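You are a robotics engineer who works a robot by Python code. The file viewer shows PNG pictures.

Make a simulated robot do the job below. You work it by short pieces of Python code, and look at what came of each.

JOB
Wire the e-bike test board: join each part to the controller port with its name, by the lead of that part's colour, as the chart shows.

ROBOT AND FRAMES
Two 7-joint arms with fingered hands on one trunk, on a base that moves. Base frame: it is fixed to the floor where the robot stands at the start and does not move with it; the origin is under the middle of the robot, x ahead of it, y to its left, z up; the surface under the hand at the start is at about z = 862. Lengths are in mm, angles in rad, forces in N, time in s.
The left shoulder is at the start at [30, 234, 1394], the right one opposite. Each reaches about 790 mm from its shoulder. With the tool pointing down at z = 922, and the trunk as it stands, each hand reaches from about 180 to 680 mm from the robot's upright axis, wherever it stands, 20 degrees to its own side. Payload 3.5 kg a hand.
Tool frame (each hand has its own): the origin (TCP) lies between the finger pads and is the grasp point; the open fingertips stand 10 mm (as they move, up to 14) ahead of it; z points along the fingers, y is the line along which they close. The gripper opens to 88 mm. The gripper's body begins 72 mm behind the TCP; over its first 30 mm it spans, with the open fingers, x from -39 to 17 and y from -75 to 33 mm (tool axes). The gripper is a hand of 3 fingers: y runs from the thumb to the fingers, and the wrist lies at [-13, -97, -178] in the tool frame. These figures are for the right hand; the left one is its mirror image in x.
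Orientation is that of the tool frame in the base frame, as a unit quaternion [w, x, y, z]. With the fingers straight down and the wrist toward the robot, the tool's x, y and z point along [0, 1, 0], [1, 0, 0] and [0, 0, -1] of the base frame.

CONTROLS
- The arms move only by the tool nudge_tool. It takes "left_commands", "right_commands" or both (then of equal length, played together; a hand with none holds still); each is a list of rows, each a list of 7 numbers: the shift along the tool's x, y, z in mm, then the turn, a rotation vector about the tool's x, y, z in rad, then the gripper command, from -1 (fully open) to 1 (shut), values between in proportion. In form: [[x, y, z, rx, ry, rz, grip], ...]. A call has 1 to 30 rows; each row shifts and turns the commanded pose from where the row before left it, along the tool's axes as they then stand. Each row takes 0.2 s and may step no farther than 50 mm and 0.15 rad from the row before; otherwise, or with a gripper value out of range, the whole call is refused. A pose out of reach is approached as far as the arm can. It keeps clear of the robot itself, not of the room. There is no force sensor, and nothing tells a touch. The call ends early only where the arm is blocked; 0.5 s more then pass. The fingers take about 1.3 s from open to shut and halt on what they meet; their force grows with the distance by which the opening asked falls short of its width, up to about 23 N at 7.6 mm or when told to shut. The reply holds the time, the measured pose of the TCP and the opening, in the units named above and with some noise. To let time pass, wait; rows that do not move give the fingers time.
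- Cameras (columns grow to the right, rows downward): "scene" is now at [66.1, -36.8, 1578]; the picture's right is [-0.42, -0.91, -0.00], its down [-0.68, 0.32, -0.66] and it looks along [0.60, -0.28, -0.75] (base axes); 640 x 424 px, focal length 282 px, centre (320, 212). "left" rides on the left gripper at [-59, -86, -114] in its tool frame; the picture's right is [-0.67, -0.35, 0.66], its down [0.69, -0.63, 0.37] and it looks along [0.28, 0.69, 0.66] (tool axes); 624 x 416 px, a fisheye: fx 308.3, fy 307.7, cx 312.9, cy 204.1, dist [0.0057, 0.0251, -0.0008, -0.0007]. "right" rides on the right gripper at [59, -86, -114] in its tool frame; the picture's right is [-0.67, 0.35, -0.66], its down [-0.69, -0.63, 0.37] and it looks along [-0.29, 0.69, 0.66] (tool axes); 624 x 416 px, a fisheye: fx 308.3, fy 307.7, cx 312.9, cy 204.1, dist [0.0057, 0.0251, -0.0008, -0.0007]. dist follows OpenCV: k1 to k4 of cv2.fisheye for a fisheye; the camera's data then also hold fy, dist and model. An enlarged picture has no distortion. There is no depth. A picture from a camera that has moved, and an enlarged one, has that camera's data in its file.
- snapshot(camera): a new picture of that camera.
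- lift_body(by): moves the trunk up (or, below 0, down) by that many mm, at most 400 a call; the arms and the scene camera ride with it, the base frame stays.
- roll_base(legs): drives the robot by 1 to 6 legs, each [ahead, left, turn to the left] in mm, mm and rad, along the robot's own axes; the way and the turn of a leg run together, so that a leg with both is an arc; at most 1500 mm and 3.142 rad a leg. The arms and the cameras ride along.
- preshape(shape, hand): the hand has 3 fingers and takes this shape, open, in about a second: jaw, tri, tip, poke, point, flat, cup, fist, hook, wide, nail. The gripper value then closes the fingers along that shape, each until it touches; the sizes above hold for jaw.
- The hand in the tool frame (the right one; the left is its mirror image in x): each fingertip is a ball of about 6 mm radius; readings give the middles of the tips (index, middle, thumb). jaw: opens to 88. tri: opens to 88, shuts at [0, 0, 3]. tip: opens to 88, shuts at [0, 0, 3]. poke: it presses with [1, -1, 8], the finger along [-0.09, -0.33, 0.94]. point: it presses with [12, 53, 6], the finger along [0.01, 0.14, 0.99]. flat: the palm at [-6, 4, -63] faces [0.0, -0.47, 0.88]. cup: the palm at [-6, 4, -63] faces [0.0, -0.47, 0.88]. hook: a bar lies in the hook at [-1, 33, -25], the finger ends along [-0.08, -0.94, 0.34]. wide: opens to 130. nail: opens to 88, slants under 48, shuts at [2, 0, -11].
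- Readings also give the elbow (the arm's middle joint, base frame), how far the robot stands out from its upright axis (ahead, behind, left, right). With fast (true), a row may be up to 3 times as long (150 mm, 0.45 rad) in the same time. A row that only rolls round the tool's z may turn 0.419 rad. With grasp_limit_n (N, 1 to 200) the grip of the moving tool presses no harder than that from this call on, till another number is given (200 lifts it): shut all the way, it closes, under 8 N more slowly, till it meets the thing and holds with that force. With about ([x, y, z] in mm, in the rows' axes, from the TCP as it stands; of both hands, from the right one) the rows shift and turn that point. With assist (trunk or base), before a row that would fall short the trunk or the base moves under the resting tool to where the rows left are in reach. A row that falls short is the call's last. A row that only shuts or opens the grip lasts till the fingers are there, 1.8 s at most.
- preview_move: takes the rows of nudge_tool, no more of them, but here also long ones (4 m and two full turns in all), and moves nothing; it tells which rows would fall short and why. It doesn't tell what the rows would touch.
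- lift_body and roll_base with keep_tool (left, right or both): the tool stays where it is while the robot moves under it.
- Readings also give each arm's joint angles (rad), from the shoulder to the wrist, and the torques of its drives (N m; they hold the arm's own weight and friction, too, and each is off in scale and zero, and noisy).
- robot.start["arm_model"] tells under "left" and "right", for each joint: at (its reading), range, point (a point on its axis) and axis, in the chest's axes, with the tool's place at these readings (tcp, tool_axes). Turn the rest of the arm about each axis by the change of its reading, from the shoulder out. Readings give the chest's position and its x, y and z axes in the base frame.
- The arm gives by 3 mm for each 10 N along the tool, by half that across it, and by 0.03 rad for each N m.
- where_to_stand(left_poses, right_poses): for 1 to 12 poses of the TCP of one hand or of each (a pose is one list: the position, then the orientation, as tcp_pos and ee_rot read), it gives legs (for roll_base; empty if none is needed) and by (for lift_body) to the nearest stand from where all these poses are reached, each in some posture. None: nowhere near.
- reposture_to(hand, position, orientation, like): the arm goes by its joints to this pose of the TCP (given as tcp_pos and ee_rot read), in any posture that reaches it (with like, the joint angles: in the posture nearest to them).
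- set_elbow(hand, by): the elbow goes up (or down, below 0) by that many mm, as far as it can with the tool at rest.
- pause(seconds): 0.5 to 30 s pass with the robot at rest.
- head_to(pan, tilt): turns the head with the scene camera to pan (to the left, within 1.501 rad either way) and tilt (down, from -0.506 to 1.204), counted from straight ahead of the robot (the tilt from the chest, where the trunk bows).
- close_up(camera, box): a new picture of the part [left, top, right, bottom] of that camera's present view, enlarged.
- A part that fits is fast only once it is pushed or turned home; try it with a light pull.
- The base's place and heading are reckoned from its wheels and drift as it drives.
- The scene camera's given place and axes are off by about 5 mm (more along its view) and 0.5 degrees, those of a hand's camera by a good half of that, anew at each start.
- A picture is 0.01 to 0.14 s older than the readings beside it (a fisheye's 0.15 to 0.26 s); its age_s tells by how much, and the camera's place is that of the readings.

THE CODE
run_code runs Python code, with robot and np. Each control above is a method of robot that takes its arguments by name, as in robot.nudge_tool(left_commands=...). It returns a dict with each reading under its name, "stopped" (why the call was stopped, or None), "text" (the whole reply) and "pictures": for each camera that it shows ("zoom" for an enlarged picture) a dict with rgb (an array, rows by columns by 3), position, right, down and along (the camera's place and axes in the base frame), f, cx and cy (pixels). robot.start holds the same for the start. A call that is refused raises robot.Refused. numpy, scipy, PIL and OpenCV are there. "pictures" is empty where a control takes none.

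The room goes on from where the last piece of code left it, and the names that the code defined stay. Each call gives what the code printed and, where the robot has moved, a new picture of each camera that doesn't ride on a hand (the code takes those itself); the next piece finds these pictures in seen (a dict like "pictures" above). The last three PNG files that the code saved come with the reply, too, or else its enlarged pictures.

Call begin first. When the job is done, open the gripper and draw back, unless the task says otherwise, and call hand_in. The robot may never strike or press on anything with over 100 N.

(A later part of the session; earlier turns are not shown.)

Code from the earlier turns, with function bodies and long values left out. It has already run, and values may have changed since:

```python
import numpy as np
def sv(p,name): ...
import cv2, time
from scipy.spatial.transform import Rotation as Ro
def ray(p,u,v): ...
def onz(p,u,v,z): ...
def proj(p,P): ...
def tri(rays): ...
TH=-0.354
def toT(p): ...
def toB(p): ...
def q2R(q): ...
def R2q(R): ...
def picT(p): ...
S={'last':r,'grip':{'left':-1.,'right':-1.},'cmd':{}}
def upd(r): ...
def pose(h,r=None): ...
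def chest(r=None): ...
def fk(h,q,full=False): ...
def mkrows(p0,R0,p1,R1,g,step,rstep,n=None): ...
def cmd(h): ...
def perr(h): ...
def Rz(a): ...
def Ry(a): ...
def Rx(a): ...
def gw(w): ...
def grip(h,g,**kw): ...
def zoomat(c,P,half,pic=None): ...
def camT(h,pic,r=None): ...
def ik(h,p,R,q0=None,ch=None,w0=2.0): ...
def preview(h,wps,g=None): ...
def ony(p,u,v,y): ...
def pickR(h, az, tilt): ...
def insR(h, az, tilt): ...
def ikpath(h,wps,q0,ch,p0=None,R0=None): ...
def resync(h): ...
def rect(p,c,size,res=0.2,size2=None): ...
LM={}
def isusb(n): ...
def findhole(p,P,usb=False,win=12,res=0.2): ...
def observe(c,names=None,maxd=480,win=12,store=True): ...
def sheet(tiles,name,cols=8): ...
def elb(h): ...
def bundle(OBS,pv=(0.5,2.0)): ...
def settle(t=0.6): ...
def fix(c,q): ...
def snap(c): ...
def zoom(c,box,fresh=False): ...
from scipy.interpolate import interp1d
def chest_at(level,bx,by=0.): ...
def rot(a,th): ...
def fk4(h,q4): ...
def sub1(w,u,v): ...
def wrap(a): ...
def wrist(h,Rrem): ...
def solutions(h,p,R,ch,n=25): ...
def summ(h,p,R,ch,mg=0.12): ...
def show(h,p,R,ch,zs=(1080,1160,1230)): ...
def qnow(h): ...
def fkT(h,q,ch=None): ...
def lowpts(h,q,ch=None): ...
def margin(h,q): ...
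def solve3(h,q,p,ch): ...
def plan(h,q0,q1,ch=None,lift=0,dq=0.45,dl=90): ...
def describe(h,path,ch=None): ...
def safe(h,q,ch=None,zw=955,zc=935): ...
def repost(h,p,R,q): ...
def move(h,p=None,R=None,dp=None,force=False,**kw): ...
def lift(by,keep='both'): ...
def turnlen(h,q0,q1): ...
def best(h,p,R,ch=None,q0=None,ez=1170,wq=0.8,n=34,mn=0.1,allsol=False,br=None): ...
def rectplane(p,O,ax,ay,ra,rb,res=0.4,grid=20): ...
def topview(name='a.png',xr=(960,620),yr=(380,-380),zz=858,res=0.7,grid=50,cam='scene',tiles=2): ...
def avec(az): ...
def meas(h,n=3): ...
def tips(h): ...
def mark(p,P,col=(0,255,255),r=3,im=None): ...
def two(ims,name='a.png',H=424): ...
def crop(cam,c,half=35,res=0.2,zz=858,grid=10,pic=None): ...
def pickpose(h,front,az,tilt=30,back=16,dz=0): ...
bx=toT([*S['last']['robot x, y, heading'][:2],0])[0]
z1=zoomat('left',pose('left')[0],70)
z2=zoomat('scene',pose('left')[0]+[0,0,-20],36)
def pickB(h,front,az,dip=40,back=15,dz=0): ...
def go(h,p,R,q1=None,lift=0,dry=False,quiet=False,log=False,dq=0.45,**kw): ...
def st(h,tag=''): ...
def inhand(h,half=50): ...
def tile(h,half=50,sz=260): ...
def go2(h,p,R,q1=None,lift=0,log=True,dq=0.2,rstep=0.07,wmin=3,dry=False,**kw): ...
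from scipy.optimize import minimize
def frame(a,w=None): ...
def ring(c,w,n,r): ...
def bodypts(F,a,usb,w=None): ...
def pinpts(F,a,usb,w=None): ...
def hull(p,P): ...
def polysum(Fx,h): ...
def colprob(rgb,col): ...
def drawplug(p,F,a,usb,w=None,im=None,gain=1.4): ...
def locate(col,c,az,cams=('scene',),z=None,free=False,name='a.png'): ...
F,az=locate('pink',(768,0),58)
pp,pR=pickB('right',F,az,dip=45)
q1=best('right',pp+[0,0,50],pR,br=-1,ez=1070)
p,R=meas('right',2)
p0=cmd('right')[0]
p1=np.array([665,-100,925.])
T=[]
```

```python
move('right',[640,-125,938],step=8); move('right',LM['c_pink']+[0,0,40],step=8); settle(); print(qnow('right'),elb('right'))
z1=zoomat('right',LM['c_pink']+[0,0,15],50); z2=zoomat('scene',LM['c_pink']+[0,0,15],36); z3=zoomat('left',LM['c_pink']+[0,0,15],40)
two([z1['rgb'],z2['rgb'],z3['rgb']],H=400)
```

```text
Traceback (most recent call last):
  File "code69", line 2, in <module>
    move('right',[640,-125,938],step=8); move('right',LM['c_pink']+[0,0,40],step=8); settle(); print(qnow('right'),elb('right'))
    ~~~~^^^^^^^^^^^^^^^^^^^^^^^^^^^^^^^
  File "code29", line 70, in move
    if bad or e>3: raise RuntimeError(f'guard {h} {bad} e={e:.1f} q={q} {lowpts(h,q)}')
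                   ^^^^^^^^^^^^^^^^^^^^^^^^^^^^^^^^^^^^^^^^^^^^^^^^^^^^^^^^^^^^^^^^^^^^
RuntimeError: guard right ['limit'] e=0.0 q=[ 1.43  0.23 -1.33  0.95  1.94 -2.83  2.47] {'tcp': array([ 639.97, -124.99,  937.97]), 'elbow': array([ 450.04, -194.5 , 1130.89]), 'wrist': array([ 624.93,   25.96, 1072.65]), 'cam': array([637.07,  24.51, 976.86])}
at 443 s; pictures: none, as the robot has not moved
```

```python
def chest_at(level,bx,by=0.,yaw=0.):
    lv=[-290,-220,-150,-70,0]
    x=float(interp1d(lv,[42,13.2,-7,-21,-26.5],'quadratic',fill_value='extrapolate')(level)); zc=float(interp1d(lv,[1077.7,1151.2,1222.8,1302,1371.8],fill_value='extrapolate')(level))
    pt=interp1d(lv,[.231,.138,.068,.015,0],'quadratic',fill_value='extrapolate')(level)
    return np.array([bx,by,zc])+Rz(yaw)@[x,0,0],Rz(yaw)@Ry(np.degrees(max(pt,0)))
def stance():
    x,y,hd=S['last']['robot x, y, heading']; p=toT([x,y,0]); return p[0],p[1],np.degrees(hd-TH),-(S['last']['trunk travel left (down, up)'][1]-6)
print(stance())
Rc=cmd('right')[1]
for lv in (-180,-120):
  for by in (0,100,200,300):
    ch=chest_at(lv,bx,by); print(lv,by,show('right',LM['c_pink']+[0,0,20],Rc,ch,zs=(1080,1140,1200,1250)).split('|')[0],'||',show('right',cmd('right')[0],Rc,ch,zs=(1140,1200)).split('|')[0])
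```

```text
(np.float64(95.7692356018509), np.float64(1.0646653169770046), np.float64(-0.05729577951308237), -178.0)
-180 0 1139:(2.1 -2.8 2.6) 1196:(2.1 -2.3 2.3) 1247:(2.4 -1.8 2.1)   || 1140:(1.9 -2.2 1.8)  
-180 100 1147:(1.9 -2.6 2.5) 1194:(1.9 -2.3 2.3) 1248:(2.0 -1.9 2.2)   || 1145:(1.7 -2.4 2.1) 1198:(2.0 -2.0 2.0)  
-180 200 1081:(1.5 -2.8 2.2) 1144:(1.6 -2.5 2.2) 1201:(1.7 -2.1 2.1) 1252:(1.8 -1.8 2.1)   || 1141:(1.5 -2.3 2.0) 1202:(1.8 -2.0 1.9)  
-180 300 1075:(1.1 -2.4 1.7) 1146:(1.4 -2.2 1.8) 1195:(1.5 -2.0 1.9) 1250:(1.6 -1.7 1.9)   || 1138:(1.3 -2.1 1.7) 1196:(1.5 -1.9 1.8)  
-120 0 1079:(0.7 -2.6 1.9) 1138:(1.5 -2.5 2.2) 1199:(1.9 -2.1 2.2) 1235:(2.3 -1.8 2.0)   ||   
-120 100 1074:(1.0 -2.7 2.0) 1139:(1.5 -2.5 2.2) 1193:(1.7 -2.2 2.2) 1251:(1.9 -1.8 2.1)   || 1138:(0.9 -2.2 1.7) 1199:(2.0 -1.8 1.8)  
-120 200 1083:(1.0 -2.4 1.8) 1138:(1.3 -2.3 2.0) 1204:(1.5 -2.1 2.0) 1250:(1.7 -1.8 2.0)   || 1135:(1.1 -2.2 1.7) 1200:(1.6 -1.9 1.8)  
-120 300 1078:(0.7 -2.1 1.4) 1142:(1.1 -2.1 1.7) 1202:(1.3 -1.9 1.8) 1252:(1.5 -1.6 1.9)   || 1142:(1.0 -2.0 1.5) 1199:(1.4 -1.8 1.7)
at 443 s; pictures: none, as the robot has not moved
```

```python
def elbow(h,by):
    r=upd(robot.set_elbow(hand=h,by=by)); print('elbow',elb(h).round(),qnow(h),r['stopped'] or '',perr(h)[0])
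elbow('right',60)
move('right',[640,-125,938],step=8); elbow('right',40); move('right',LM['c_pink']+[0,0,40],step=8); settle(); print(qnow('right'),elb('right'))
z1=zoomat('right',LM['c_pink']+[0,0,15],50); z2=zoomat('scene',LM['c_pink']+[0,0,15],36); z3=zoomat('left',LM['c_pink']+[0,0,15],40)
two([z1['rgb'],z2['rgb'],z3['rgb']],H=400)
```

```text
elbow [ 423.  -98. 1173.] [ 1.74 -0.09 -2.38  0.48  2.42 -1.98  1.82]  [-0.47  0.7   0.1 ]
right at [ 639.45 -125.2   936.4 ] err [-0.55 -0.2  -1.6 ] rerr(mrad) [ 1.  2. -4.] w 5.8
elbow [ 440. -125. 1238.] [ 1.91  0.07 -2.39  0.94  2.41 -1.85  1.97]  [-2.49  0.15 -0.5 ]
right at [ 609.75 -140.33  936.3 ] err [-0.21  0.99 -1.57] rerr(mrad) [ 1.  3. -2.] w 5.8
[ 1.93  0.19 -2.27  1.2   2.31 -1.9   2.15] [ 446.41 -157.3  1261.5 ]
at 449 s; pictures: scene, a.png
```

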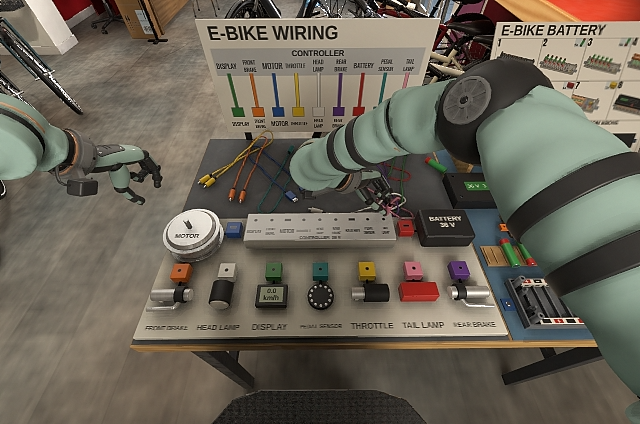

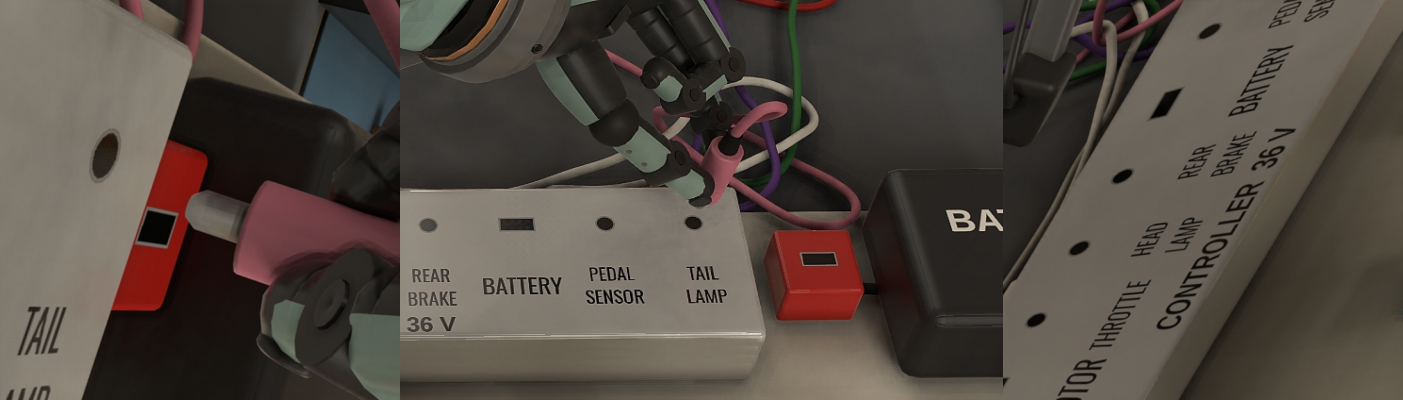

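```python
def handmask(pic,h,Pplug,pr=None):
    p,R=pr or pose(h); t=np.array(S['last'][h+'_fingertips']); H,W=pic['rgb'].shape[:2]; m=np.zeros((H,W),np.uint8); sx=1 if h=='right' else -1
    ti,tt=t[0],t[2]
    chains=[([tt,tt+[0,-9,-16],np.array([0,-24,-42.]),np.array([0,-30,-70.])],[6.8,9,9.5,17]),([ti,ti+[0,8,-11],np.array([2*sx,25,-29.]),np.array([2*sx,24,-65.])],[6.8,8,8.5,10])]
    dp=np.linalg.norm(Pplug-pic['position'])
    for pts,rs in chains:
        dt=np.linalg.norm(p+R@pts[0]-pic['position'])
        for a,b,ra,rb in zip(pts,pts[1:],rs,rs[1:]):
            for s in np.linspace(0,1,8):
                P=p+R@(a+(b-a)*s); d=np.linalg.norm(P-pic['position']); zc=(P-pic['position'])@pic['along']
                if d<dp+2 and zc>20:
                    u,v=proj(pic,P)[0]
                    if abs(u)<5000 and abs(v)<5000: cv2.circle(m,(int(u),int(v)),int((ra+(rb-ra)*s)*pic['f']/zc),1,-1)
    return m>0
def fitheld(h,col,F0,a0,views,w0=None,prior=(3,8),fixz=None,name='a.png',H=400,pr=None):
    usb=col in('red','blue'); V=[]; C0=F0-a0*14; a0,e1,e2=frame(a0,w0)
    for zz in views:
        prb=colprob(zz['rgb'],col); m=handmask(zz,h,C0,pr); sc_=np.where(m,0.4*prb,prb-0.5)
        k=(np.linalg.norm(C0-zz['position'])/zz['f'])**2; V.append((zz,np.c_[np.zeros(len(prb)),np.cumsum(sc_,1)],k,m))
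    def un(x):
        Rr=Ro.from_rotvec(np.radians(2*(x[3]*e1+x[4]*e2+(x[5]*a0 if usb else 0)))).as_matrix(); a=Rr@a0; return C0+x[:3]+a*14,a,Rr@e1
    def cost(x):
        F,a,w=un(x); c=-sum(polysum(Fx,hull(zz,bodypts(F,a,usb,w)))*k for zz,Fx,k,m in V)+(x[:3]@x[:3])/prior[0]**2+4*(x[3:]@x[3:])/prior[1]**2
        if fixz is not None: c+=20*((F[2]-fixz)**2+(F[2]-28*a[2]-fixz)**2)
        return c
    n=6 if usb else 5; x=np.zeros(n)
    for sc_ in (3,1.5,0.7): x=minimize(cost,x,method='Nelder-Mead',options=dict(initial_simplex=np.r_[[x],x+sc_*np.eye(n)],xatol=.03,fatol=.02)).x
    F,a,w=un(x); ims=[]
    for zz,Fx,k,m in V:
        im=drawplug(zz,F,a,usb,w); cs,_=cv2.findContours(m.astype(np.uint8),cv2.RETR_LIST,cv2.CHAIN_APPROX_SIMPLE); cv2.drawContours(im,cs,-1,(90,90,160),1); ims.append(im)
    if name: two(ims,name,H=H)
    return F,a,w
p,R=meas('right',3)
C=p+R@[1,-1.3,3.4]; a0=np.array([0,0,-1.])
z1=zoomat('right',C+[0,0,-12],55); z2=zoom('scene',[370,190,410,217],fresh=True)
F,a,w=fitheld('right','pink',C+a0*15,a0,[z1,z2],H=480)
print(F,a,'tool',R.T@(F-p),R.T@a,'tip-port',F+9*a-LM['c_pink'])
```

```text
[ 607.22 -140.88  920.43] [ 0.05  0.13 -0.99] tool [10.85 -1.38 13.01] [ 0.8  -0.03  0.61] tip-port [-2.33  1.62 13.65]
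at 450 s; pictures: scene, a.png
```

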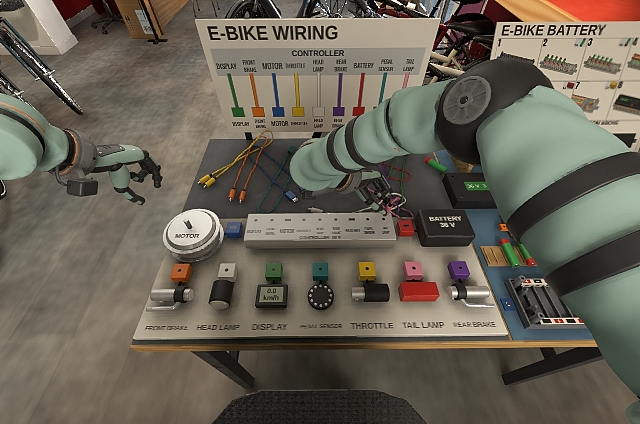

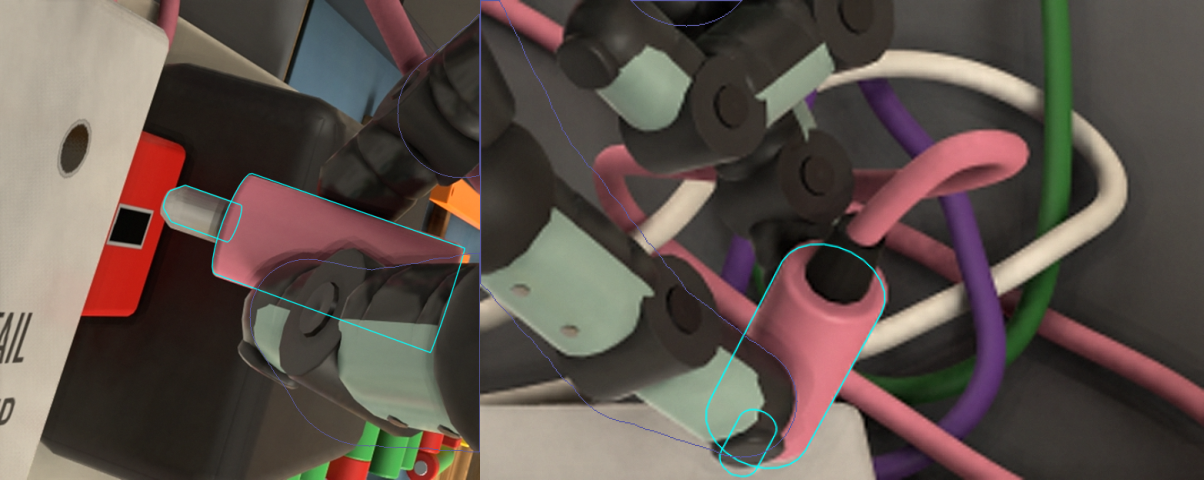

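```python
HELD={}
def sethold(h,col,F,a,w,pr): p,R=pr; HELD[h]=dict(col=col,F=R.T@(F-p),a=R.T@a,w=R.T@w)
def plugnow(h,pr=None):
    p,R=pr or pose(h); d=HELD[h]; return p+R@d['F'],R@d['a'],R@d['w']
def minrot(a,b):
    v=np.cross(a,b); s=np.linalg.norm(v); return Ro.from_rotvec(v/max(s,1e-9)*np.arctan2(s,a@b)).as_matrix()
SLOT=avec(90.8)
def aimpose(h,port,ht,R0=None):
    d=HELD[h]; R0=cmd(h)[1] if R0 is None else R0; R=minrot(R0@d['a'],np.array([0,0,-1.]))@R0
    if d['col'] in('red','blue'):
        w=R@d['w']; w=w*np.sign(w@SLOT); R=minrot(w,SLOT)@R
    return np.array(port)+[0,0,9+ht]-R@d['F'],R
def refit(h,cams=None,name='a.png',prior=(2,5),n=3,H=400):
    pr=meas(h,n); F,a,w=plugnow(h,pr); views=[]
    for c in cams or (h,'scene'):
        pic=snap(c); d=np.linalg.norm(F-pic['position'])
        views.append(zoomat(c,F-a*4,max(28*pic['f']/d,14 if c=='scene' else 30),pic))
    F2,a2,w2=fitheld(h,HELD[h]['col'],F,a,views,w0=w,prior=prior,name=name,pr=pr,H=H)
    sethold(h,HELD[h]['col'],F2,a2,w2,pr); print('held F',HELD[h]['F'],'a',HELD[h]['a'],'moved',F2-F,'world a',a2); S['views']=views
    return F2,a2,w2
sethold('right','pink',F,a,w,(p,R))
P1,R1=aimpose('right',LM['c_pink'],8); move('right',P1,R1,step=5,rstep=0.04)
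P1,R1=aimpose('right',LM['c_pink'],3); move('right',P1,R1,step=3)
F,a,w=refit('right'); print('tip-port',F+9*a-LM['c_pink'],qnow('right'))
two([mark(z,[LM['c_pink']],(255,0,0),im=drawplug(z,F,a,False)) for z in S['views']],H=440)
```

```text
right at [ 609.78 -138.08  929.4 ] err [-2.99  0.58 -2.01] rerr(mrad) [-2.  2.  2.] w 5.8
right at [ 611.78 -137.45  924.5 ] err [-0.99  1.21 -1.91] rerr(mrad) [0. 4. 3.] w 5.8
held F [ 9.49 -1.12 11.58] a [ 0.81 -0.04  0.59] moved [0.34 0.16 1.95] world a [ 0.01  0.02 -1.  ]
tip-port [-0.55  1.43  3.15] [ 1.79  0.14 -2.15  1.02  2.3  -2.21  2.22]
at 454 s; pictures: scene, a.png
```

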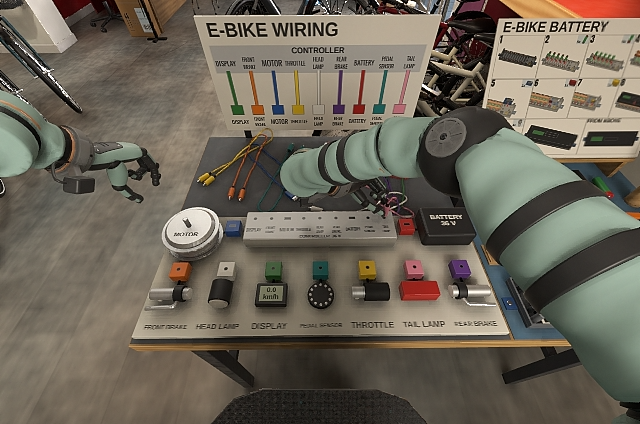

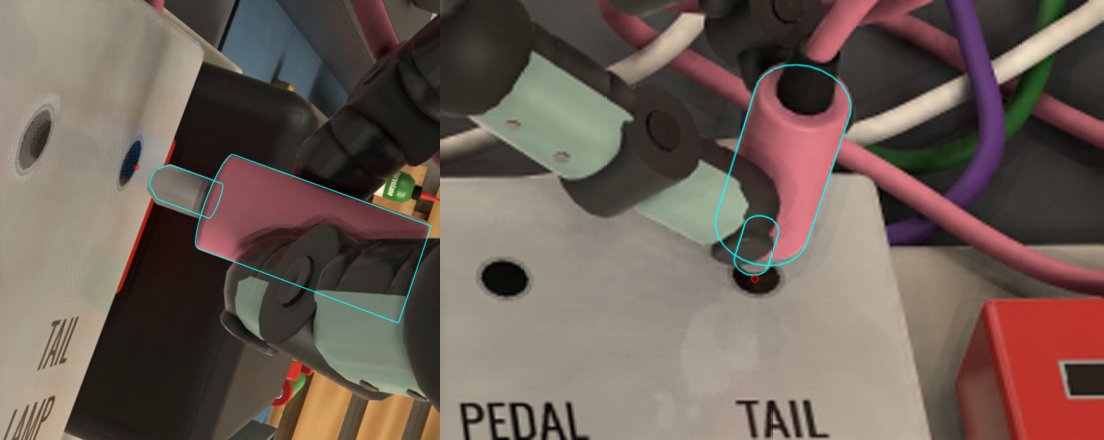

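```python
acc={'left':[],'right':[]}
for i in range(24):
    settle(0.5)
    for h in acc: acc[h].append(camT(h,snap(h)))
HE={}
for h in acc:
    t=np.array([a_[0] for a_ in acc[h]]); Rs=Ro.from_matrix([a_[1] for a_ in acc[h]]); HE[h]=(t.mean(0),Rs.mean().as_matrix()); print(h,t.mean(0),t.std(0),(Rs*Rs.mean().inv()).as_rotvec().std(0)*1000)
def repose(z,pic,h,pr):
    # give an enlarged picture z (of snapshot pic) the camera pose that follows from the averaged tool pose pr
    p,R=pr; C=np.stack([pic['right'],pic['down'],pic['along']],1); Rw=R@HE[h][1]@np.linalg.inv(C); q=dict(z); q['position']=p+R@HE[h][0]
    for k in ('right','down','along'): q[k]=Rw@z[k]
    return q
def tie(z,ports,verbose=True):
    sh=[]; H,W=z['rgb'].shape[:2]
    for n in ports:
        P=LM[n]; u,v=proj(z,P)[0]
        if not(30<u<W-30 and 30<v<H-30): continue
        q,s,ar,im=findhole(z,P,isusb(n),win=6); d=(q-z['position']); d/=np.linalg.norm(d); e=P-q; e-=d*(e@d)
        if verbose: print('  tie',n,e,round(s,1),round(ar))
        if s>3 and np.linalg.norm(e)<2.5 and ((65<ar<110) if isusb(n) else (27<ar<46)): sh.append(e)
    z=dict(z)
    if sh: z['position']=z['position']+np.mean(sh,0)
    return z
def refit(h,port=None,cams=None,name='a.png',prior=(2,5),n=3,H=400):
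    pr=meas(h,n); F,a,w=plugnow(h,pr); views=[]
    for c in cams or (h,'scene'):
        pic=snap(c); d=np.linalg.norm(F-pic['position'])
        z=zoomat(c,F-a*2,max(29*pic['f']/d,14 if c=='scene' else 30),pic)
        if c==h: z=repose(z,pic,h,pr)
        if port: z=tie(z,[k for k in LM if np.linalg.norm(LM[k]-LM[port])<40])
        views.append(z)
    F2,a2,w2=fitheld(h,HELD[h]['col'],F,a,views,w0=w,prior=prior,name=None,pr=pr)
    sethold(h,HELD[h]['col'],F2,a2,w2,pr); print('held F',HELD[h]['F'],'a',HELD[h]['a'],'moved',F2-F,'world a',a2); S['views']=views
    usb=HELD[h]['col'] in ('red','blue'); ims=[drawplug(z,F2,a2,usb,w2) for z in views]
    if port: ims=[mark(z,[LM[port]],(255,0,0),im=im) for z,im in zip(views,ims)]; print('tip-port',F2+9*a2-LM[port],'yaw %.1f'%np.degrees(np.arcsin(np.cross(SLOT,w2*np.sign(w2@SLOT))[2])) if usb else '')
    if name: two(ims,name,H=H)
    return F2,a2,w2
F,a,w=refit('right','c_pink')
```

```text
left [ -61.06  -89.26 -116.29] [0.04 0.03 0.02] [0.01 0.02 0.01]
right [  60.21  -83.95 -113.72] [0.03 0.05 0.04] [0.03 0.02 0.02]
  tie c_teal [-0.21 -0.33  0.87] 2.8 32
  tie c_pink [-0.3  -0.27  0.94] 4.8 32
  tie c_teal [-0.27  0.24 -0.26] 16.9 35
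  tie c_pink [-0.59 -0.27 -0.39] 1.1 37
held F [ 8.88 -1.61 10.87] a [ 0.82 -0.04  0.57] moved [-0.32  0.45  0.9 ] world a [ 0.02  0.04 -1.  ]
tip-port [-0.7   2.    4.06]
at 468 s; pictures: scene, a.png
```

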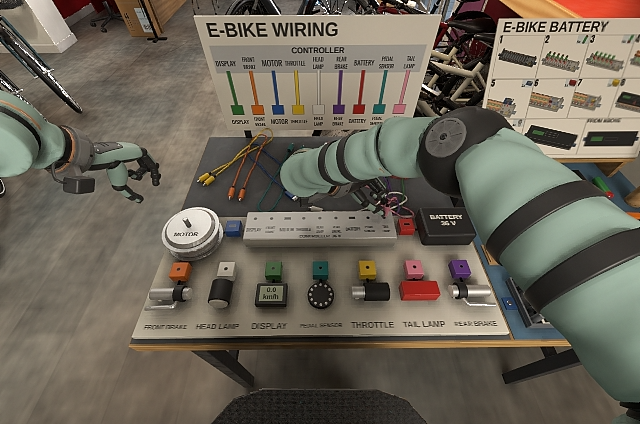

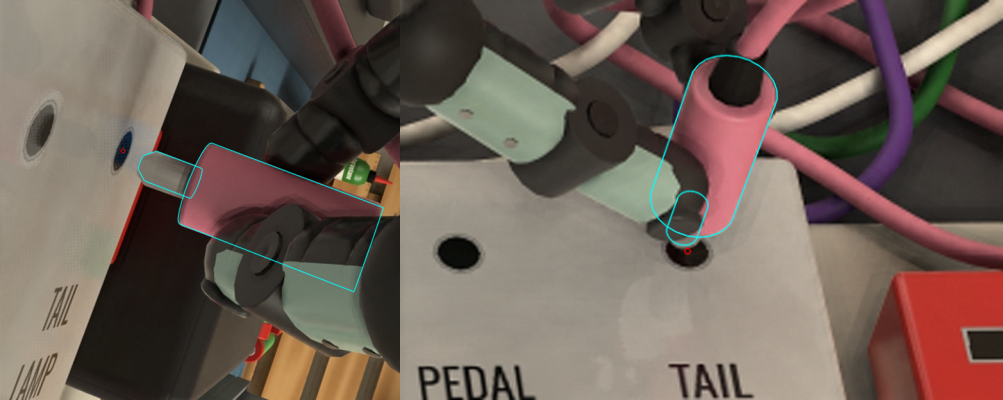

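```python
def center(h,port,ht,gain=1.0,**kw):
    F,a,w=plugnow(h,S.get('prfit')); e=LM[port]+[0,0,ht]-(F+9*a)
    move(h,dp=e*[gain,gain,1],step=3,quiet=True); return refit(h,port,**kw)
_refit=refit
def refit(h,port=None,n=1,**kw):
    out=_refit(h,port,n=n,**kw); S['prfit']=pose(h); return out
S['prfit']=None
move('right',dp=[0.7,-2.0,-2.5],step=3); F,a,w=refit('right','c_pink')
```

```text
right at [ 611.05 -140.38  923.3 ] err [-2.42  0.28 -0.61] rerr(mrad) [-2.  1.  1.] w 5.8
  tie c_teal [ 1.46  0.19 -0.63] 6.6 36
  tie c_pink [ 1.23  0.17 -0.7 ] 3.0 36
  tie c_teal [-0.21  0.21 -0.21] 13.4 35
  tie c_pink [-1.1  -0.39 -0.75] 1.0 50
held F [10.82 -0.21 11.2 ] a [ 0.82 -0.04  0.57] moved [ 1.71 -0.05 -1.7 ] world a [ 0.02  0.04 -1.  ]
tip-port [-0.04 -0.35  1.15]
at 469 s; pictures: scene, a.png
```

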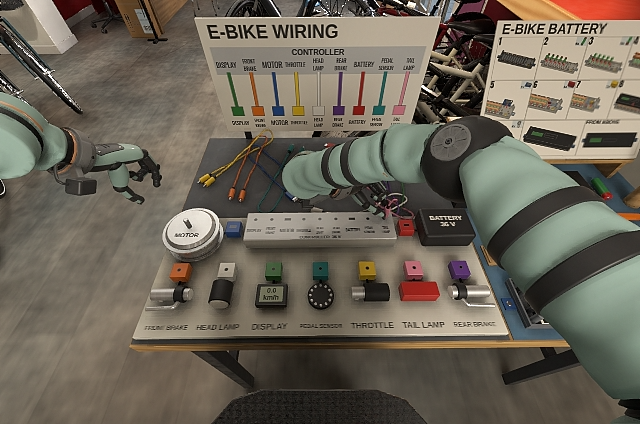

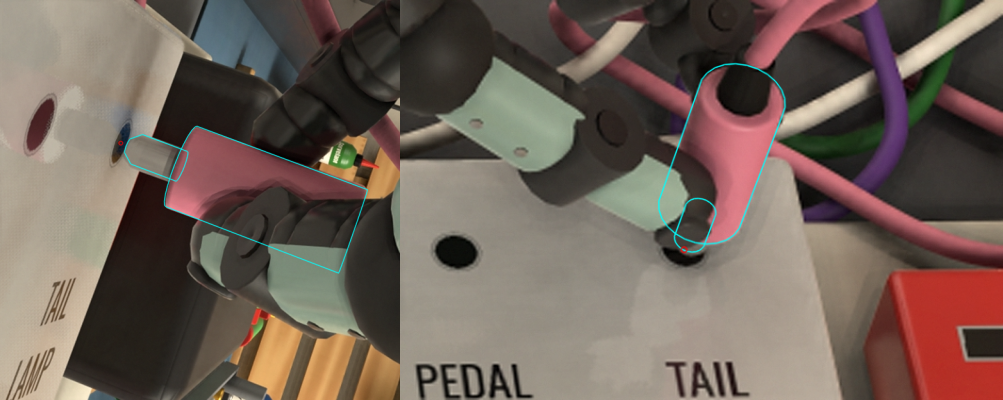

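```python
T=[]
def look(h,port,half=45,sz=330):
    z=zoomat(h,LM[port]+[0,0,8],half); return np.clip(cv2.resize(z['rgb'],(sz,sz),interpolation=cv2.INTER_AREA)*1.4,0,255).astype(np.uint8)
for i in range(3):
    move('right',dp=[0,0,-3],step=1.5); settle(); T.append(look('right','c_pink')); print(S['last']['right_fingertips'][::2])
sheet(T,'a.png',3)
```

```text
right at [ 613.04 -139.12  920.6 ] err [-0.43  1.54 -0.31] rerr(mrad) [-5. -0. -0.] w 5.8
[[0.8, 8.3, 4.0], [1.1, -10.9, 2.8]]
right at [ 613.13 -139.08  918.2 ] err [-0.34  1.58  0.29] rerr(mrad) [-5. -0. -0.] w 6.1
[[0.8, 10.4, 3.9], [-0.7, -11.3, 2.3]]
right at [ 613.66 -139.95  915.2 ] err [0.19 0.71 0.29] rerr(mrad) [-5. -0. -0.] w 5.8
[[-0.4, 9.4, 4.0], [-2.2, -9.9, 1.4]]
at 473 s; pictures: scene, a.png
```

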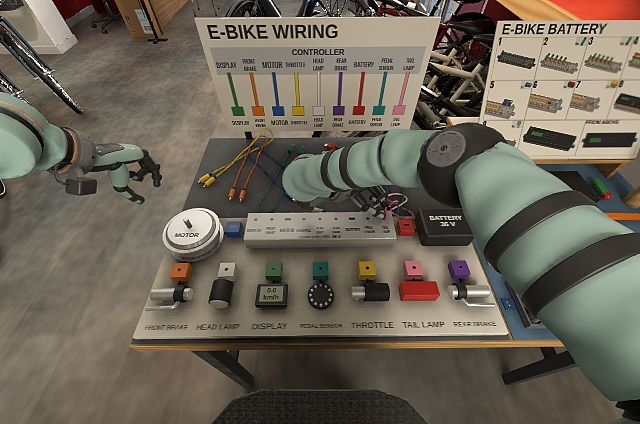

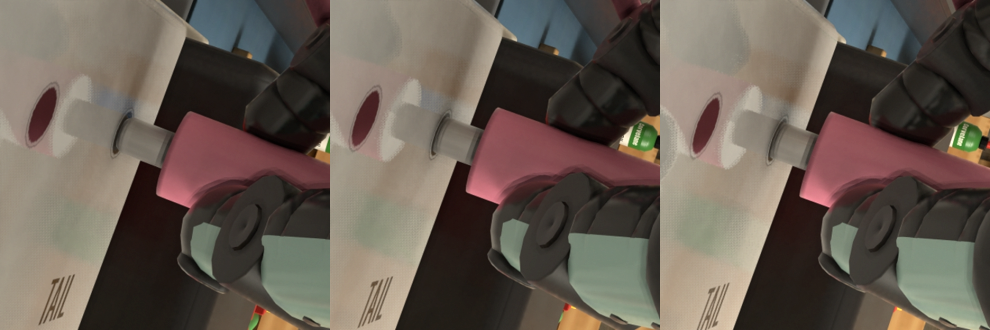

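```python
F,a,w=refit('right','c_pink',prior=(5,5))
grip('right',1.0,grasp_limit_n=10); settle()
T=[look('right','c_pink')]
for i in range(2):
    move('right',dp=[0,0,-2.5],step=1.5); settle(); T.append(look('right','c_pink')); print(S['last']['right_fingertips'][::2])
sheet(T,'b.png',3)
```

```text
tie c_teal [-1.47  0.    0.12] 5.5 34
  tie c_pink [-2.18 -0.04  0.31] 1.4 39
  tie c_teal [-0.17  0.2  -0.17] 13.1 34
  tie c_pink [ 0.03  0.41 -0.09] 1.3 52
held F [ 6.68 -2.34  9.74] a [ 0.85 -0.06  0.53] moved [-2.62  0.16  4.11] world a [ 0.03  0.09 -1.  ]
tip-port [ 0.25  0.16 -3.1 ] 
right width 6.9 tips [[2.1, 8.5, 3.7], [-7.0, -2.3, -47.6], [-2.2, -9.9, 1.4]] 
right at [ 613.51 -138.94  913.8 ] err [0.04 1.72 1.39] rerr(mrad) [-2. -2.  1.] w 6.9
[[2.1, 8.5, 3.7], [-3.4, -9.1, 2.0]]
right at [ 613.94 -138.67  912.5 ] err [0.47 1.98 2.59] rerr(mrad) [-3. -1.  2.] w 7.0
[[1.5, 9.1, 2.9], [-3.7, -9.0, 2.1]]
at 477 s; pictures: scene, a.png, b.png
```

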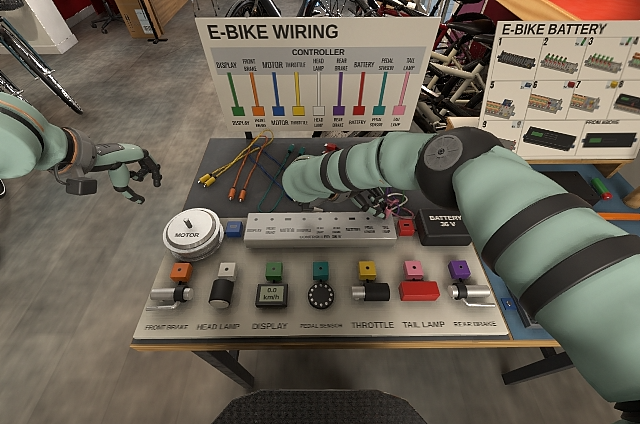

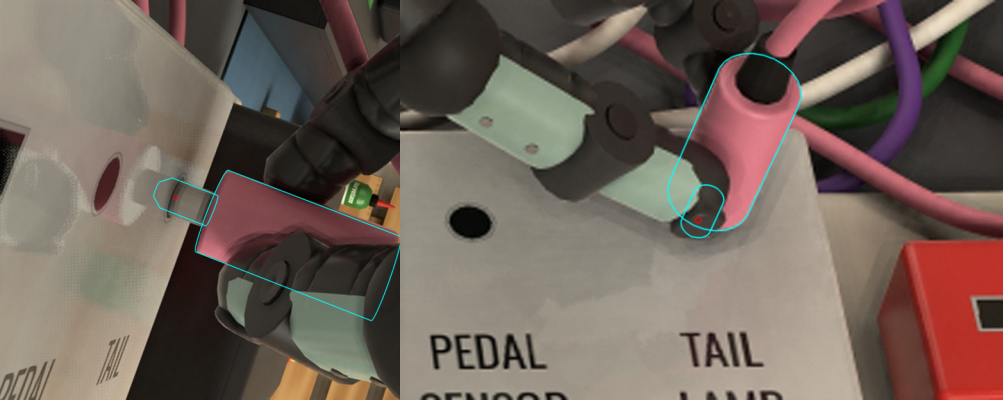

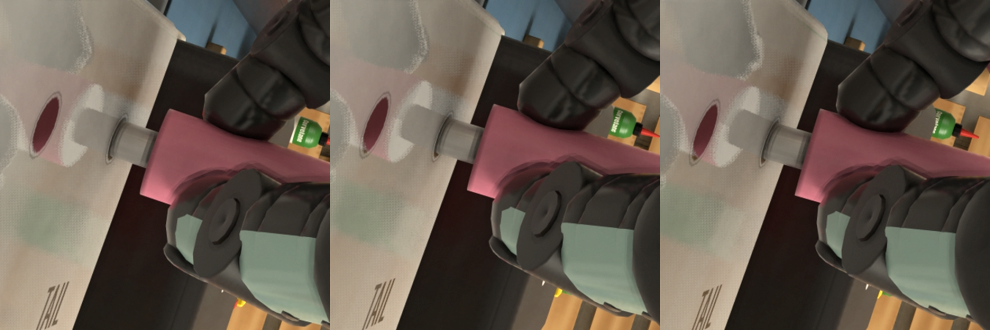

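```python
F,a,w=refit('right','c_pink',prior=(5,8),name=None)
move('right',dp=[0.8,2.2,2.0],step=1.5); F,a,w=refit('right','c_pink',prior=(5,8)); print(S['last']['right_fingertips'][::2])
```

```text
tie c_teal [-0.51  0.13 -0.42] 4.3 34
  tie c_pink [-1.23  0.07 -0.22] 1.5 40
  tie c_teal [-0.23  0.1  -0.2 ] 14.8 34
  tie c_pink [-0.39  0.48 -0.44] 1.2 49
held F [ 4.1  -1.47  9.5 ] a [ 0.84 -0.15  0.52] moved [-0.1  -1.58  2.23] world a [-0.04  0.15 -0.99]
tip-port [-0.12  0.42 -3.41] 
right at [ 614.47 -136.35  912.2 ] err [0.2  2.11 0.29] rerr(mrad) [-1. -0.  1.] w 5.3
  tie c_teal [-1.53  0.12 -0.29] 1.9 26
  tie c_pink [-1.44  0.04 -0.05] 1.5 39
  tie c_teal [-0.23  0.13 -0.21] 12.5 34
  tie c_pink [-0.42 -1.26  0.03] 1.2 56
held F [ 2.61  0.19 11.06] a [ 0.86 -0.06  0.51] moved [ 0.17 -2.7   0.3 ] world a [ 0.04  0.11 -0.99]
tip-port [ 1.11 -0.28 -3.36] 
[[1.7, 9.4, 4.7], [-2.0, -9.3, 2.1]]
at 479 s; pictures: scene, a.png
```

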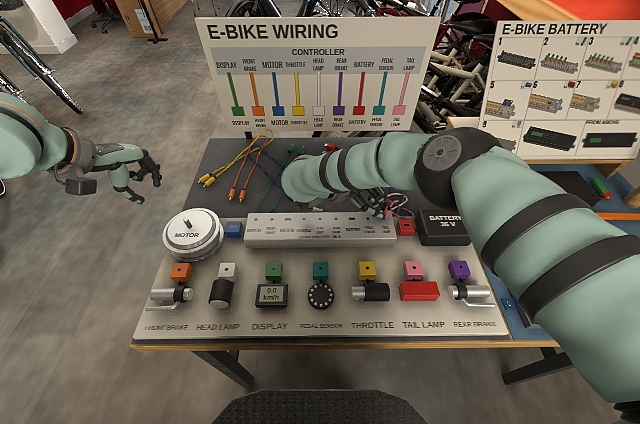

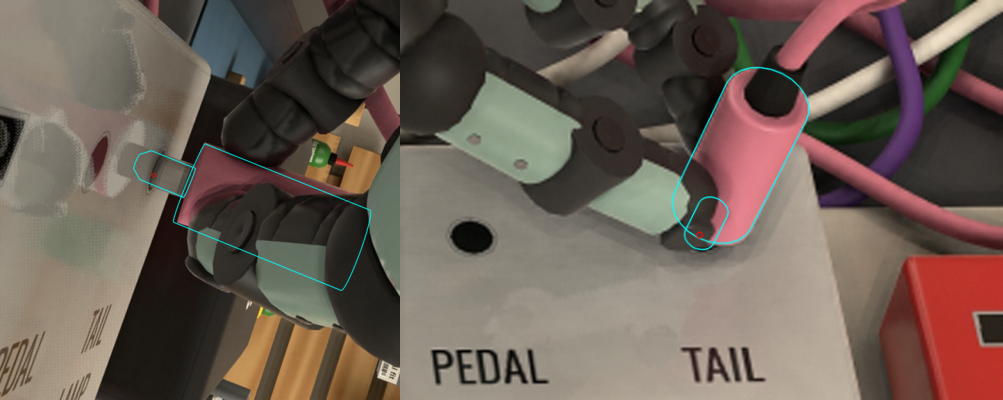

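```python
move('right',dp=[0,-1.5,1.0],step=1.5)
grip('right',gw(20),grasp_limit_n=10); settle(1)
z1=zoomat('right',LM['c_pink']+[0,0,15],55); z2=zoomat('scene',LM['c_pink']+[0,0,15],18); two([z1['rgb'],z2['rgb']],H=420)
```

```text
right at [ 613.25 -137.97  912.1 ] err [-1.02  1.99 -0.81] rerr(mrad) [1. 2. 2.] w 5.0
right width 19.6 tips [[0.1, 16.4, 3.9], [-8.5, -2.7, -40.7], [0.0, -16.4, 2.1]]
at 482 s; pictures: scene, a.png
```

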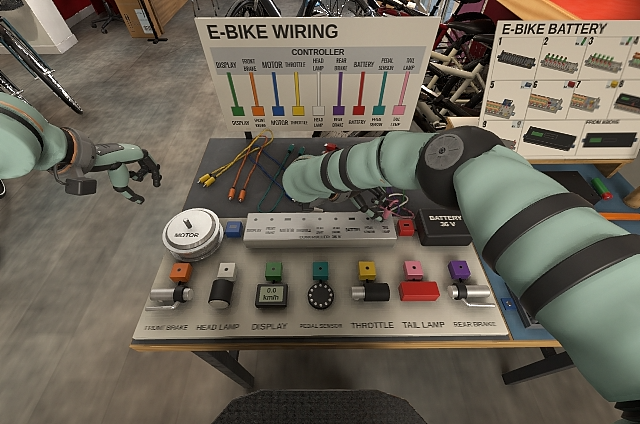

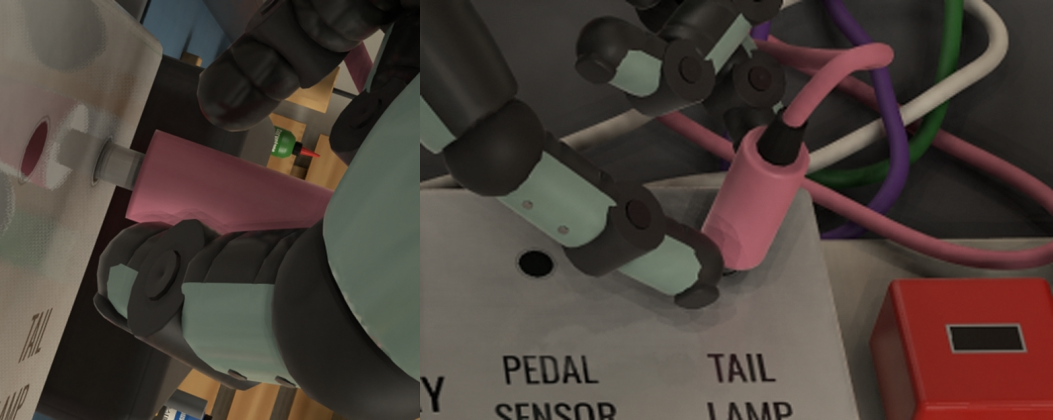

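```python
grip('right',gw(26)); R=cmd('right')[1]
move('right',dp=-R[:,2]*25+[0,0,5],step=8); move('right',dp=-R[:,2]*25+[0,0,15],step=12); settle()
def standing(port,col,cams,name='a.png',half=45,H=420,hand=None):
    views=[]
    for c in cams:
        pic=snap(c); P=LM[port]+[0,0,20]; d=np.linalg.norm(P-pic['position']); z=zoomat(c,P,max(half*pic['f']/d,14 if c=='scene' else 30),pic)
        views.append(tie(z,[k for k in LM if 0<np.linalg.norm(LM[k]-LM[port])<40],False))
    F,a,w=fitheld(hand or 'right',col,LM[port]+[0,0,2.],np.array([0,0,-1.]),views,w0=SLOT,prior=(5,10),name=name,H=H)
    print(port,'front-port',F-LM[port],'a',a); return F,a,w
F,a,w=standing('c_pink','pink',('right','scene'),half=60)
```

```text
right width 24.7 tips [[0.1, 18.1, 3.4], [-7.1, -3.0, -38.9], [0.3, -18.5, 1.4]] 
right at [ 624.06 -121.93  932.6 ] err [-0.89  1.24 -0.45] rerr(mrad) [1. 2. 2.] w 25.0
right at [ 634.64 -106.4   962.  ] err [-0.99 -0.02 -1.19] rerr(mrad) [1. 2. 2.] w 25.0
c_pink front-port [ 0.38 -1.29  5.51] a [-0.    0.11 -0.99]
at 490 s; pictures: scene, a.png
```

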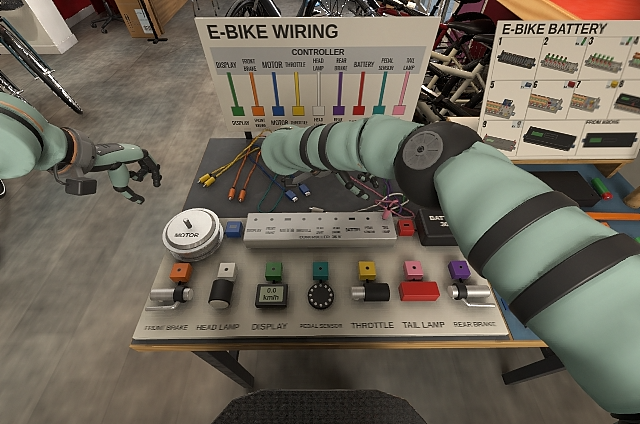

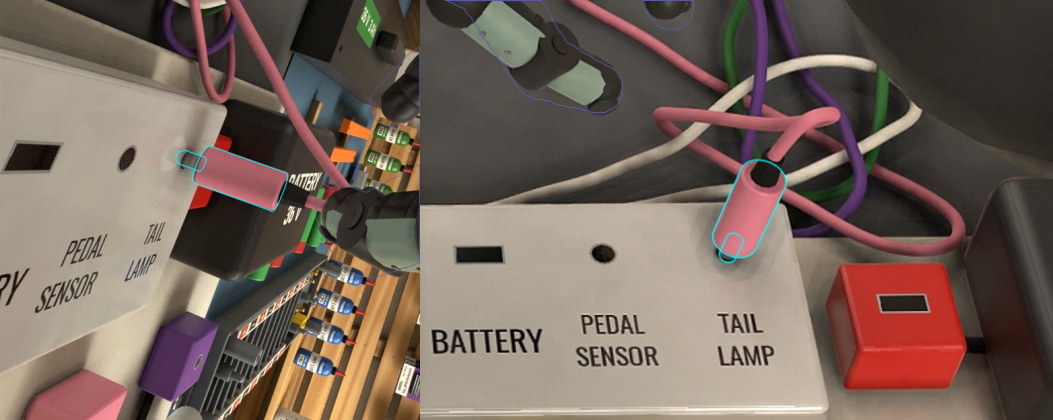

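```python
move('right',dp=[-10,10,55])
Rv=pickR('right',0,0)
G=F-a*19; print(G)
assert go('right',[560,G[1],1000],Rv,br=-1,ez=1150)
upd(robot.preshape(shape='tri',hand='right')); grip('right',gw(32),grasp_limit_n=10)
move('right',[570,G[1],G[2]+3],step=20); settle()
move('right',[G[0]-20,G[1],G[2]+3],step=8); settle()
z1=zoomat('right',G,70); z2=zoomat('scene',G,25); two([mark(z,tips('right')) for z in (z1,z2)],H=420)
```

```text
right at [ 624.94  -97.19 1017.1 ] err [-0.69 -0.81 -1.09] rerr(mrad) [-3. -1.  2.] w 25.1
[ 610.37 -144.65  922.27]
right at [ 560.86 -144.75 1000.7 ] elbow [ 368. -449. 1155.] q [ 1.1   1.06 -0.88  1.78  2.23 -1.4  -0.34]
right width 33.0 tips [[6.9, 22.2, 3.4], [-6.1, 21.6, 3.2], [0.5, -22.8, 2.3]] 
right at [ 570.01 -145.    926.  ] err [ 0.01 -0.34  0.73] rerr(mrad) [ 0.  0. -6.] w 33.8
right at [ 590.57 -144.97  924.8 ] err [ 0.2  -0.31 -0.47] rerr(mrad) [ 0.  0. -6.] w 33.8
at 503 s; pictures: scene, a.png
```

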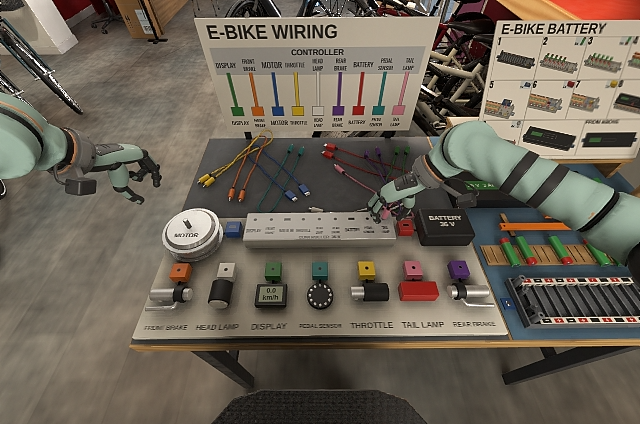

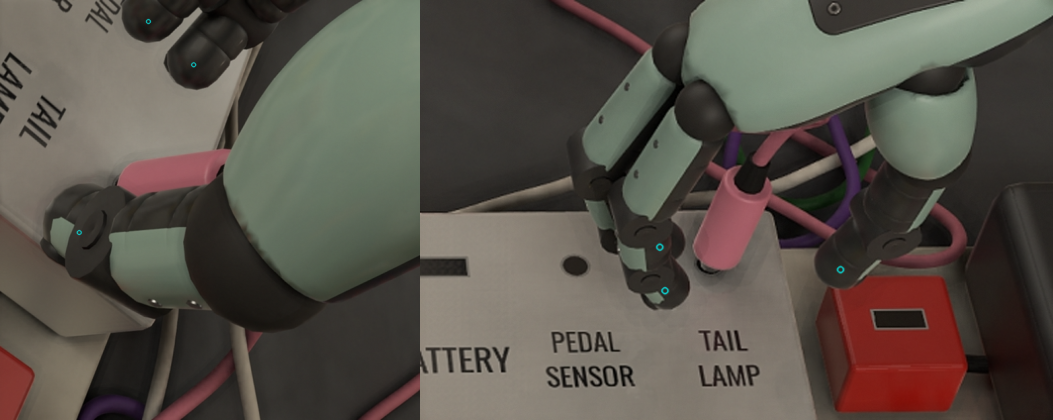

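```python
move('right',[610.1,-142.8,G[2]+4],step=6); grip('right',gw(20)); grip('right',1.0,grasp_limit_n=5); settle(2); print(S['last']['right_fingertips'],S['last']['right_grip_width'])
def view2(h,port,name='a.png'):
    z1=zoomat(h,LM[port]+[0,0,15],50); z2=zoomat('scene',LM[port]+[0,0,15],16); return [np.clip(z['rgb']*1.3,0,255).astype(np.uint8) for z in (z1,z2)]
two(view2('right','c_pink'),H=420)
```

```text
right at [ 609.16 -142.47  926.4 ] err [-0.94  0.33  0.13] rerr(mrad) [-0.  2. -6.] w 33.8
right width 18.8 tips [[6.8, 14.5, 2.2], [-7.0, 16.2, 4.4], [-0.1, -16.0, 3.1]] 
right width 0.9 tips [[8.3, 6.3, 4.0], [-6.6, 8.9, 3.9], [0.3, -10.7, 3.0]] 
[[8.3, 6.3, 4.0], [-6.6, 8.9, 3.9], [0.3, -10.7, 3.0]] 0.2
at 508 s; pictures: scene, a.png
```

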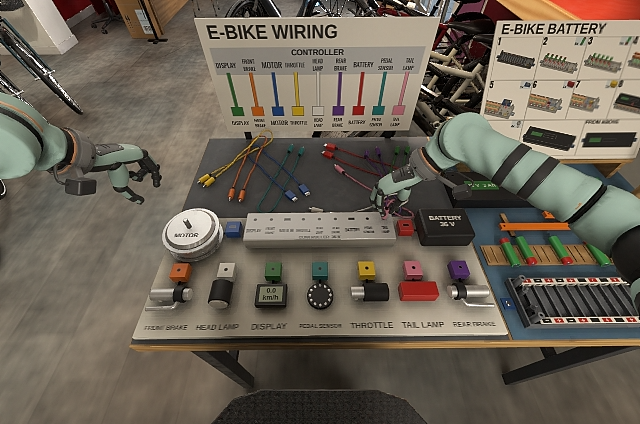

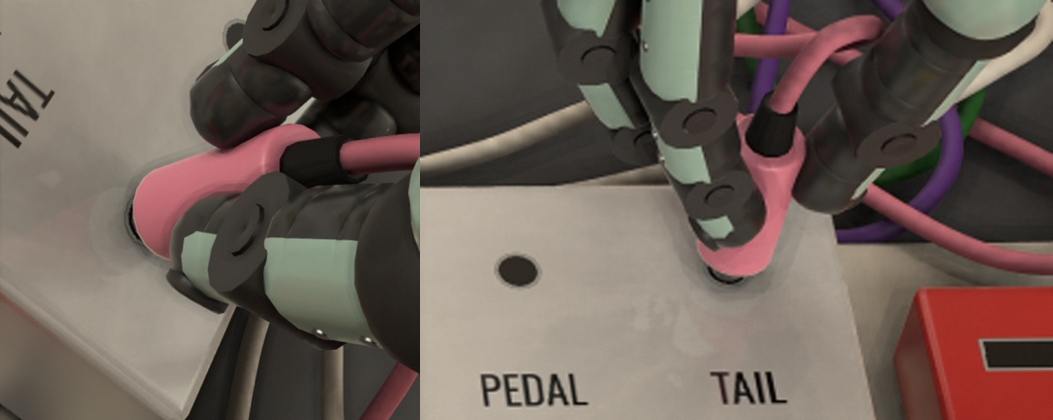

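```python
grip('right',1.0,grasp_limit_n=20); settle(1); T=[]
def sview(port,sz=300):
    z=zoomat('scene',LM[port]+[0,0,15],14); im=z['rgb'][:,108:532]; return np.clip(cv2.resize(im,(sz,sz),interpolation=cv2.INTER_AREA)*1.3,0,255).astype(np.uint8)
T.append(sview('c_pink')); print(S['last']['right_joint torques'])
for i in range(4):
    move('right',dp=[0,0,-2],step=1); settle(); T.append(sview('c_pink')); print(S['last']['right_fingertips'],S['last']['right_joint torques'])
    if perr('right')[0][2]>5: break
sheet(T,'a.png',5)
```

```text
right width 0.3 tips [[7.9, 4.5, 3.5], [-6.6, 8.9, 3.9], [0.4, -8.4, 3.4]] 
[10.4, 4.27, 4.0, 1.27, 0.2, 0.1, 0.05]
right at [ 609.91 -146.24  924.7 ] err [-0.19 -3.44  0.43] rerr(mrad) [ 0.  0. -8.] w 0.1
[[7.8, 2.9, 1.9], [-7.9, 2.5, 1.9], [1.3, 1.1, 0.4]] [10.58, 2.3, 3.87, 1.87, 0.45, 0.74, 0.0]
right at [ 609.68 -145.9   924.6 ] err [-0.42 -3.1   2.33] rerr(mrad) [ 0.  0. -8.] w 0.1
[[8.0, 2.0, 1.3], [-7.9, 2.5, 1.9], [1.3, 1.1, 0.4]] [9.49, 1.82, 3.0, 1.77, 0.3, 0.68, -0.03]
right at [ 609.77 -143.84  925.  ] err [-0.33 -1.04  4.73] rerr(mrad) [ 2.  0. -8.] w 0.2
[[8.0, 2.0, 1.3], [-7.9, 2.5, 1.9], [1.3, 1.1, 0.4]] [7.99, 2.13, 2.0, 1.12, -0.18, 0.31, -0.09]
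right at [ 608.97 -143.39  923.1 ] err [-1.13 -0.59  4.83] rerr(mrad) [ 2. -2. -6.] w 0.2
[[8.0, 2.0, 1.3], [-8.3, 2.3, -0.2], [1.3, 1.1, 0.4]] [6.54, 1.69, 0.96, 0.69, -0.48, 0.12, -0.11]
at 515 s; pictures: scene, a.png
```

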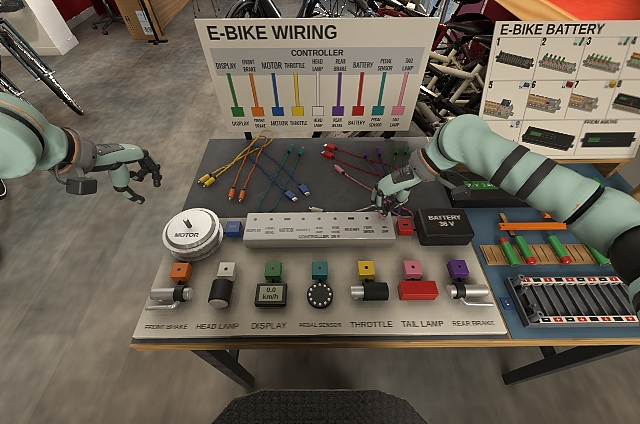

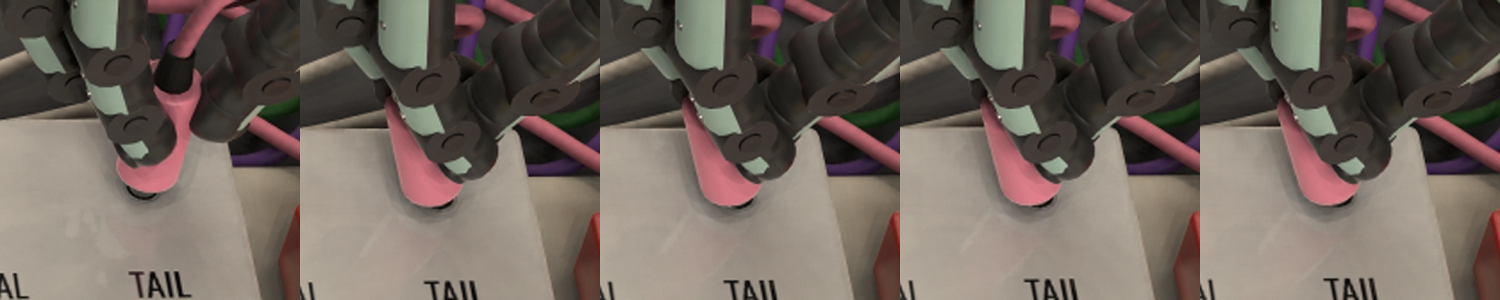

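```python
move('right',dp=[0,0,7],step=3); grip('right',1.0,grasp_limit_n=3); settle(1); print(S['last']['right_fingertips'])
z1=zoomat('right',LM['c_pink']+[0,0,20],75); z2=zoomat('scene',LM['c_pink']+[0,0,20],24); two([np.clip(z['rgb']*1.4,0,255).astype(np.uint8) for z in (z1,z2)],H=480)
```

```text
right at [ 609.41 -144.29  925.1 ] err [-0.69 -1.49 -0.17] rerr(mrad) [-0.  2. -4.] w 0.0
right width 0.0 tips [[7.5, 2.5, 1.3], [-9.0, 3.5, 1.6], [-0.1, 0.1, 0.3]] 
[[7.5, 2.5, 1.3], [-8.3, 3.6, 2.1], [1.2, -1.6, 0.8]]
at 517 s; pictures: scene, a.png
```

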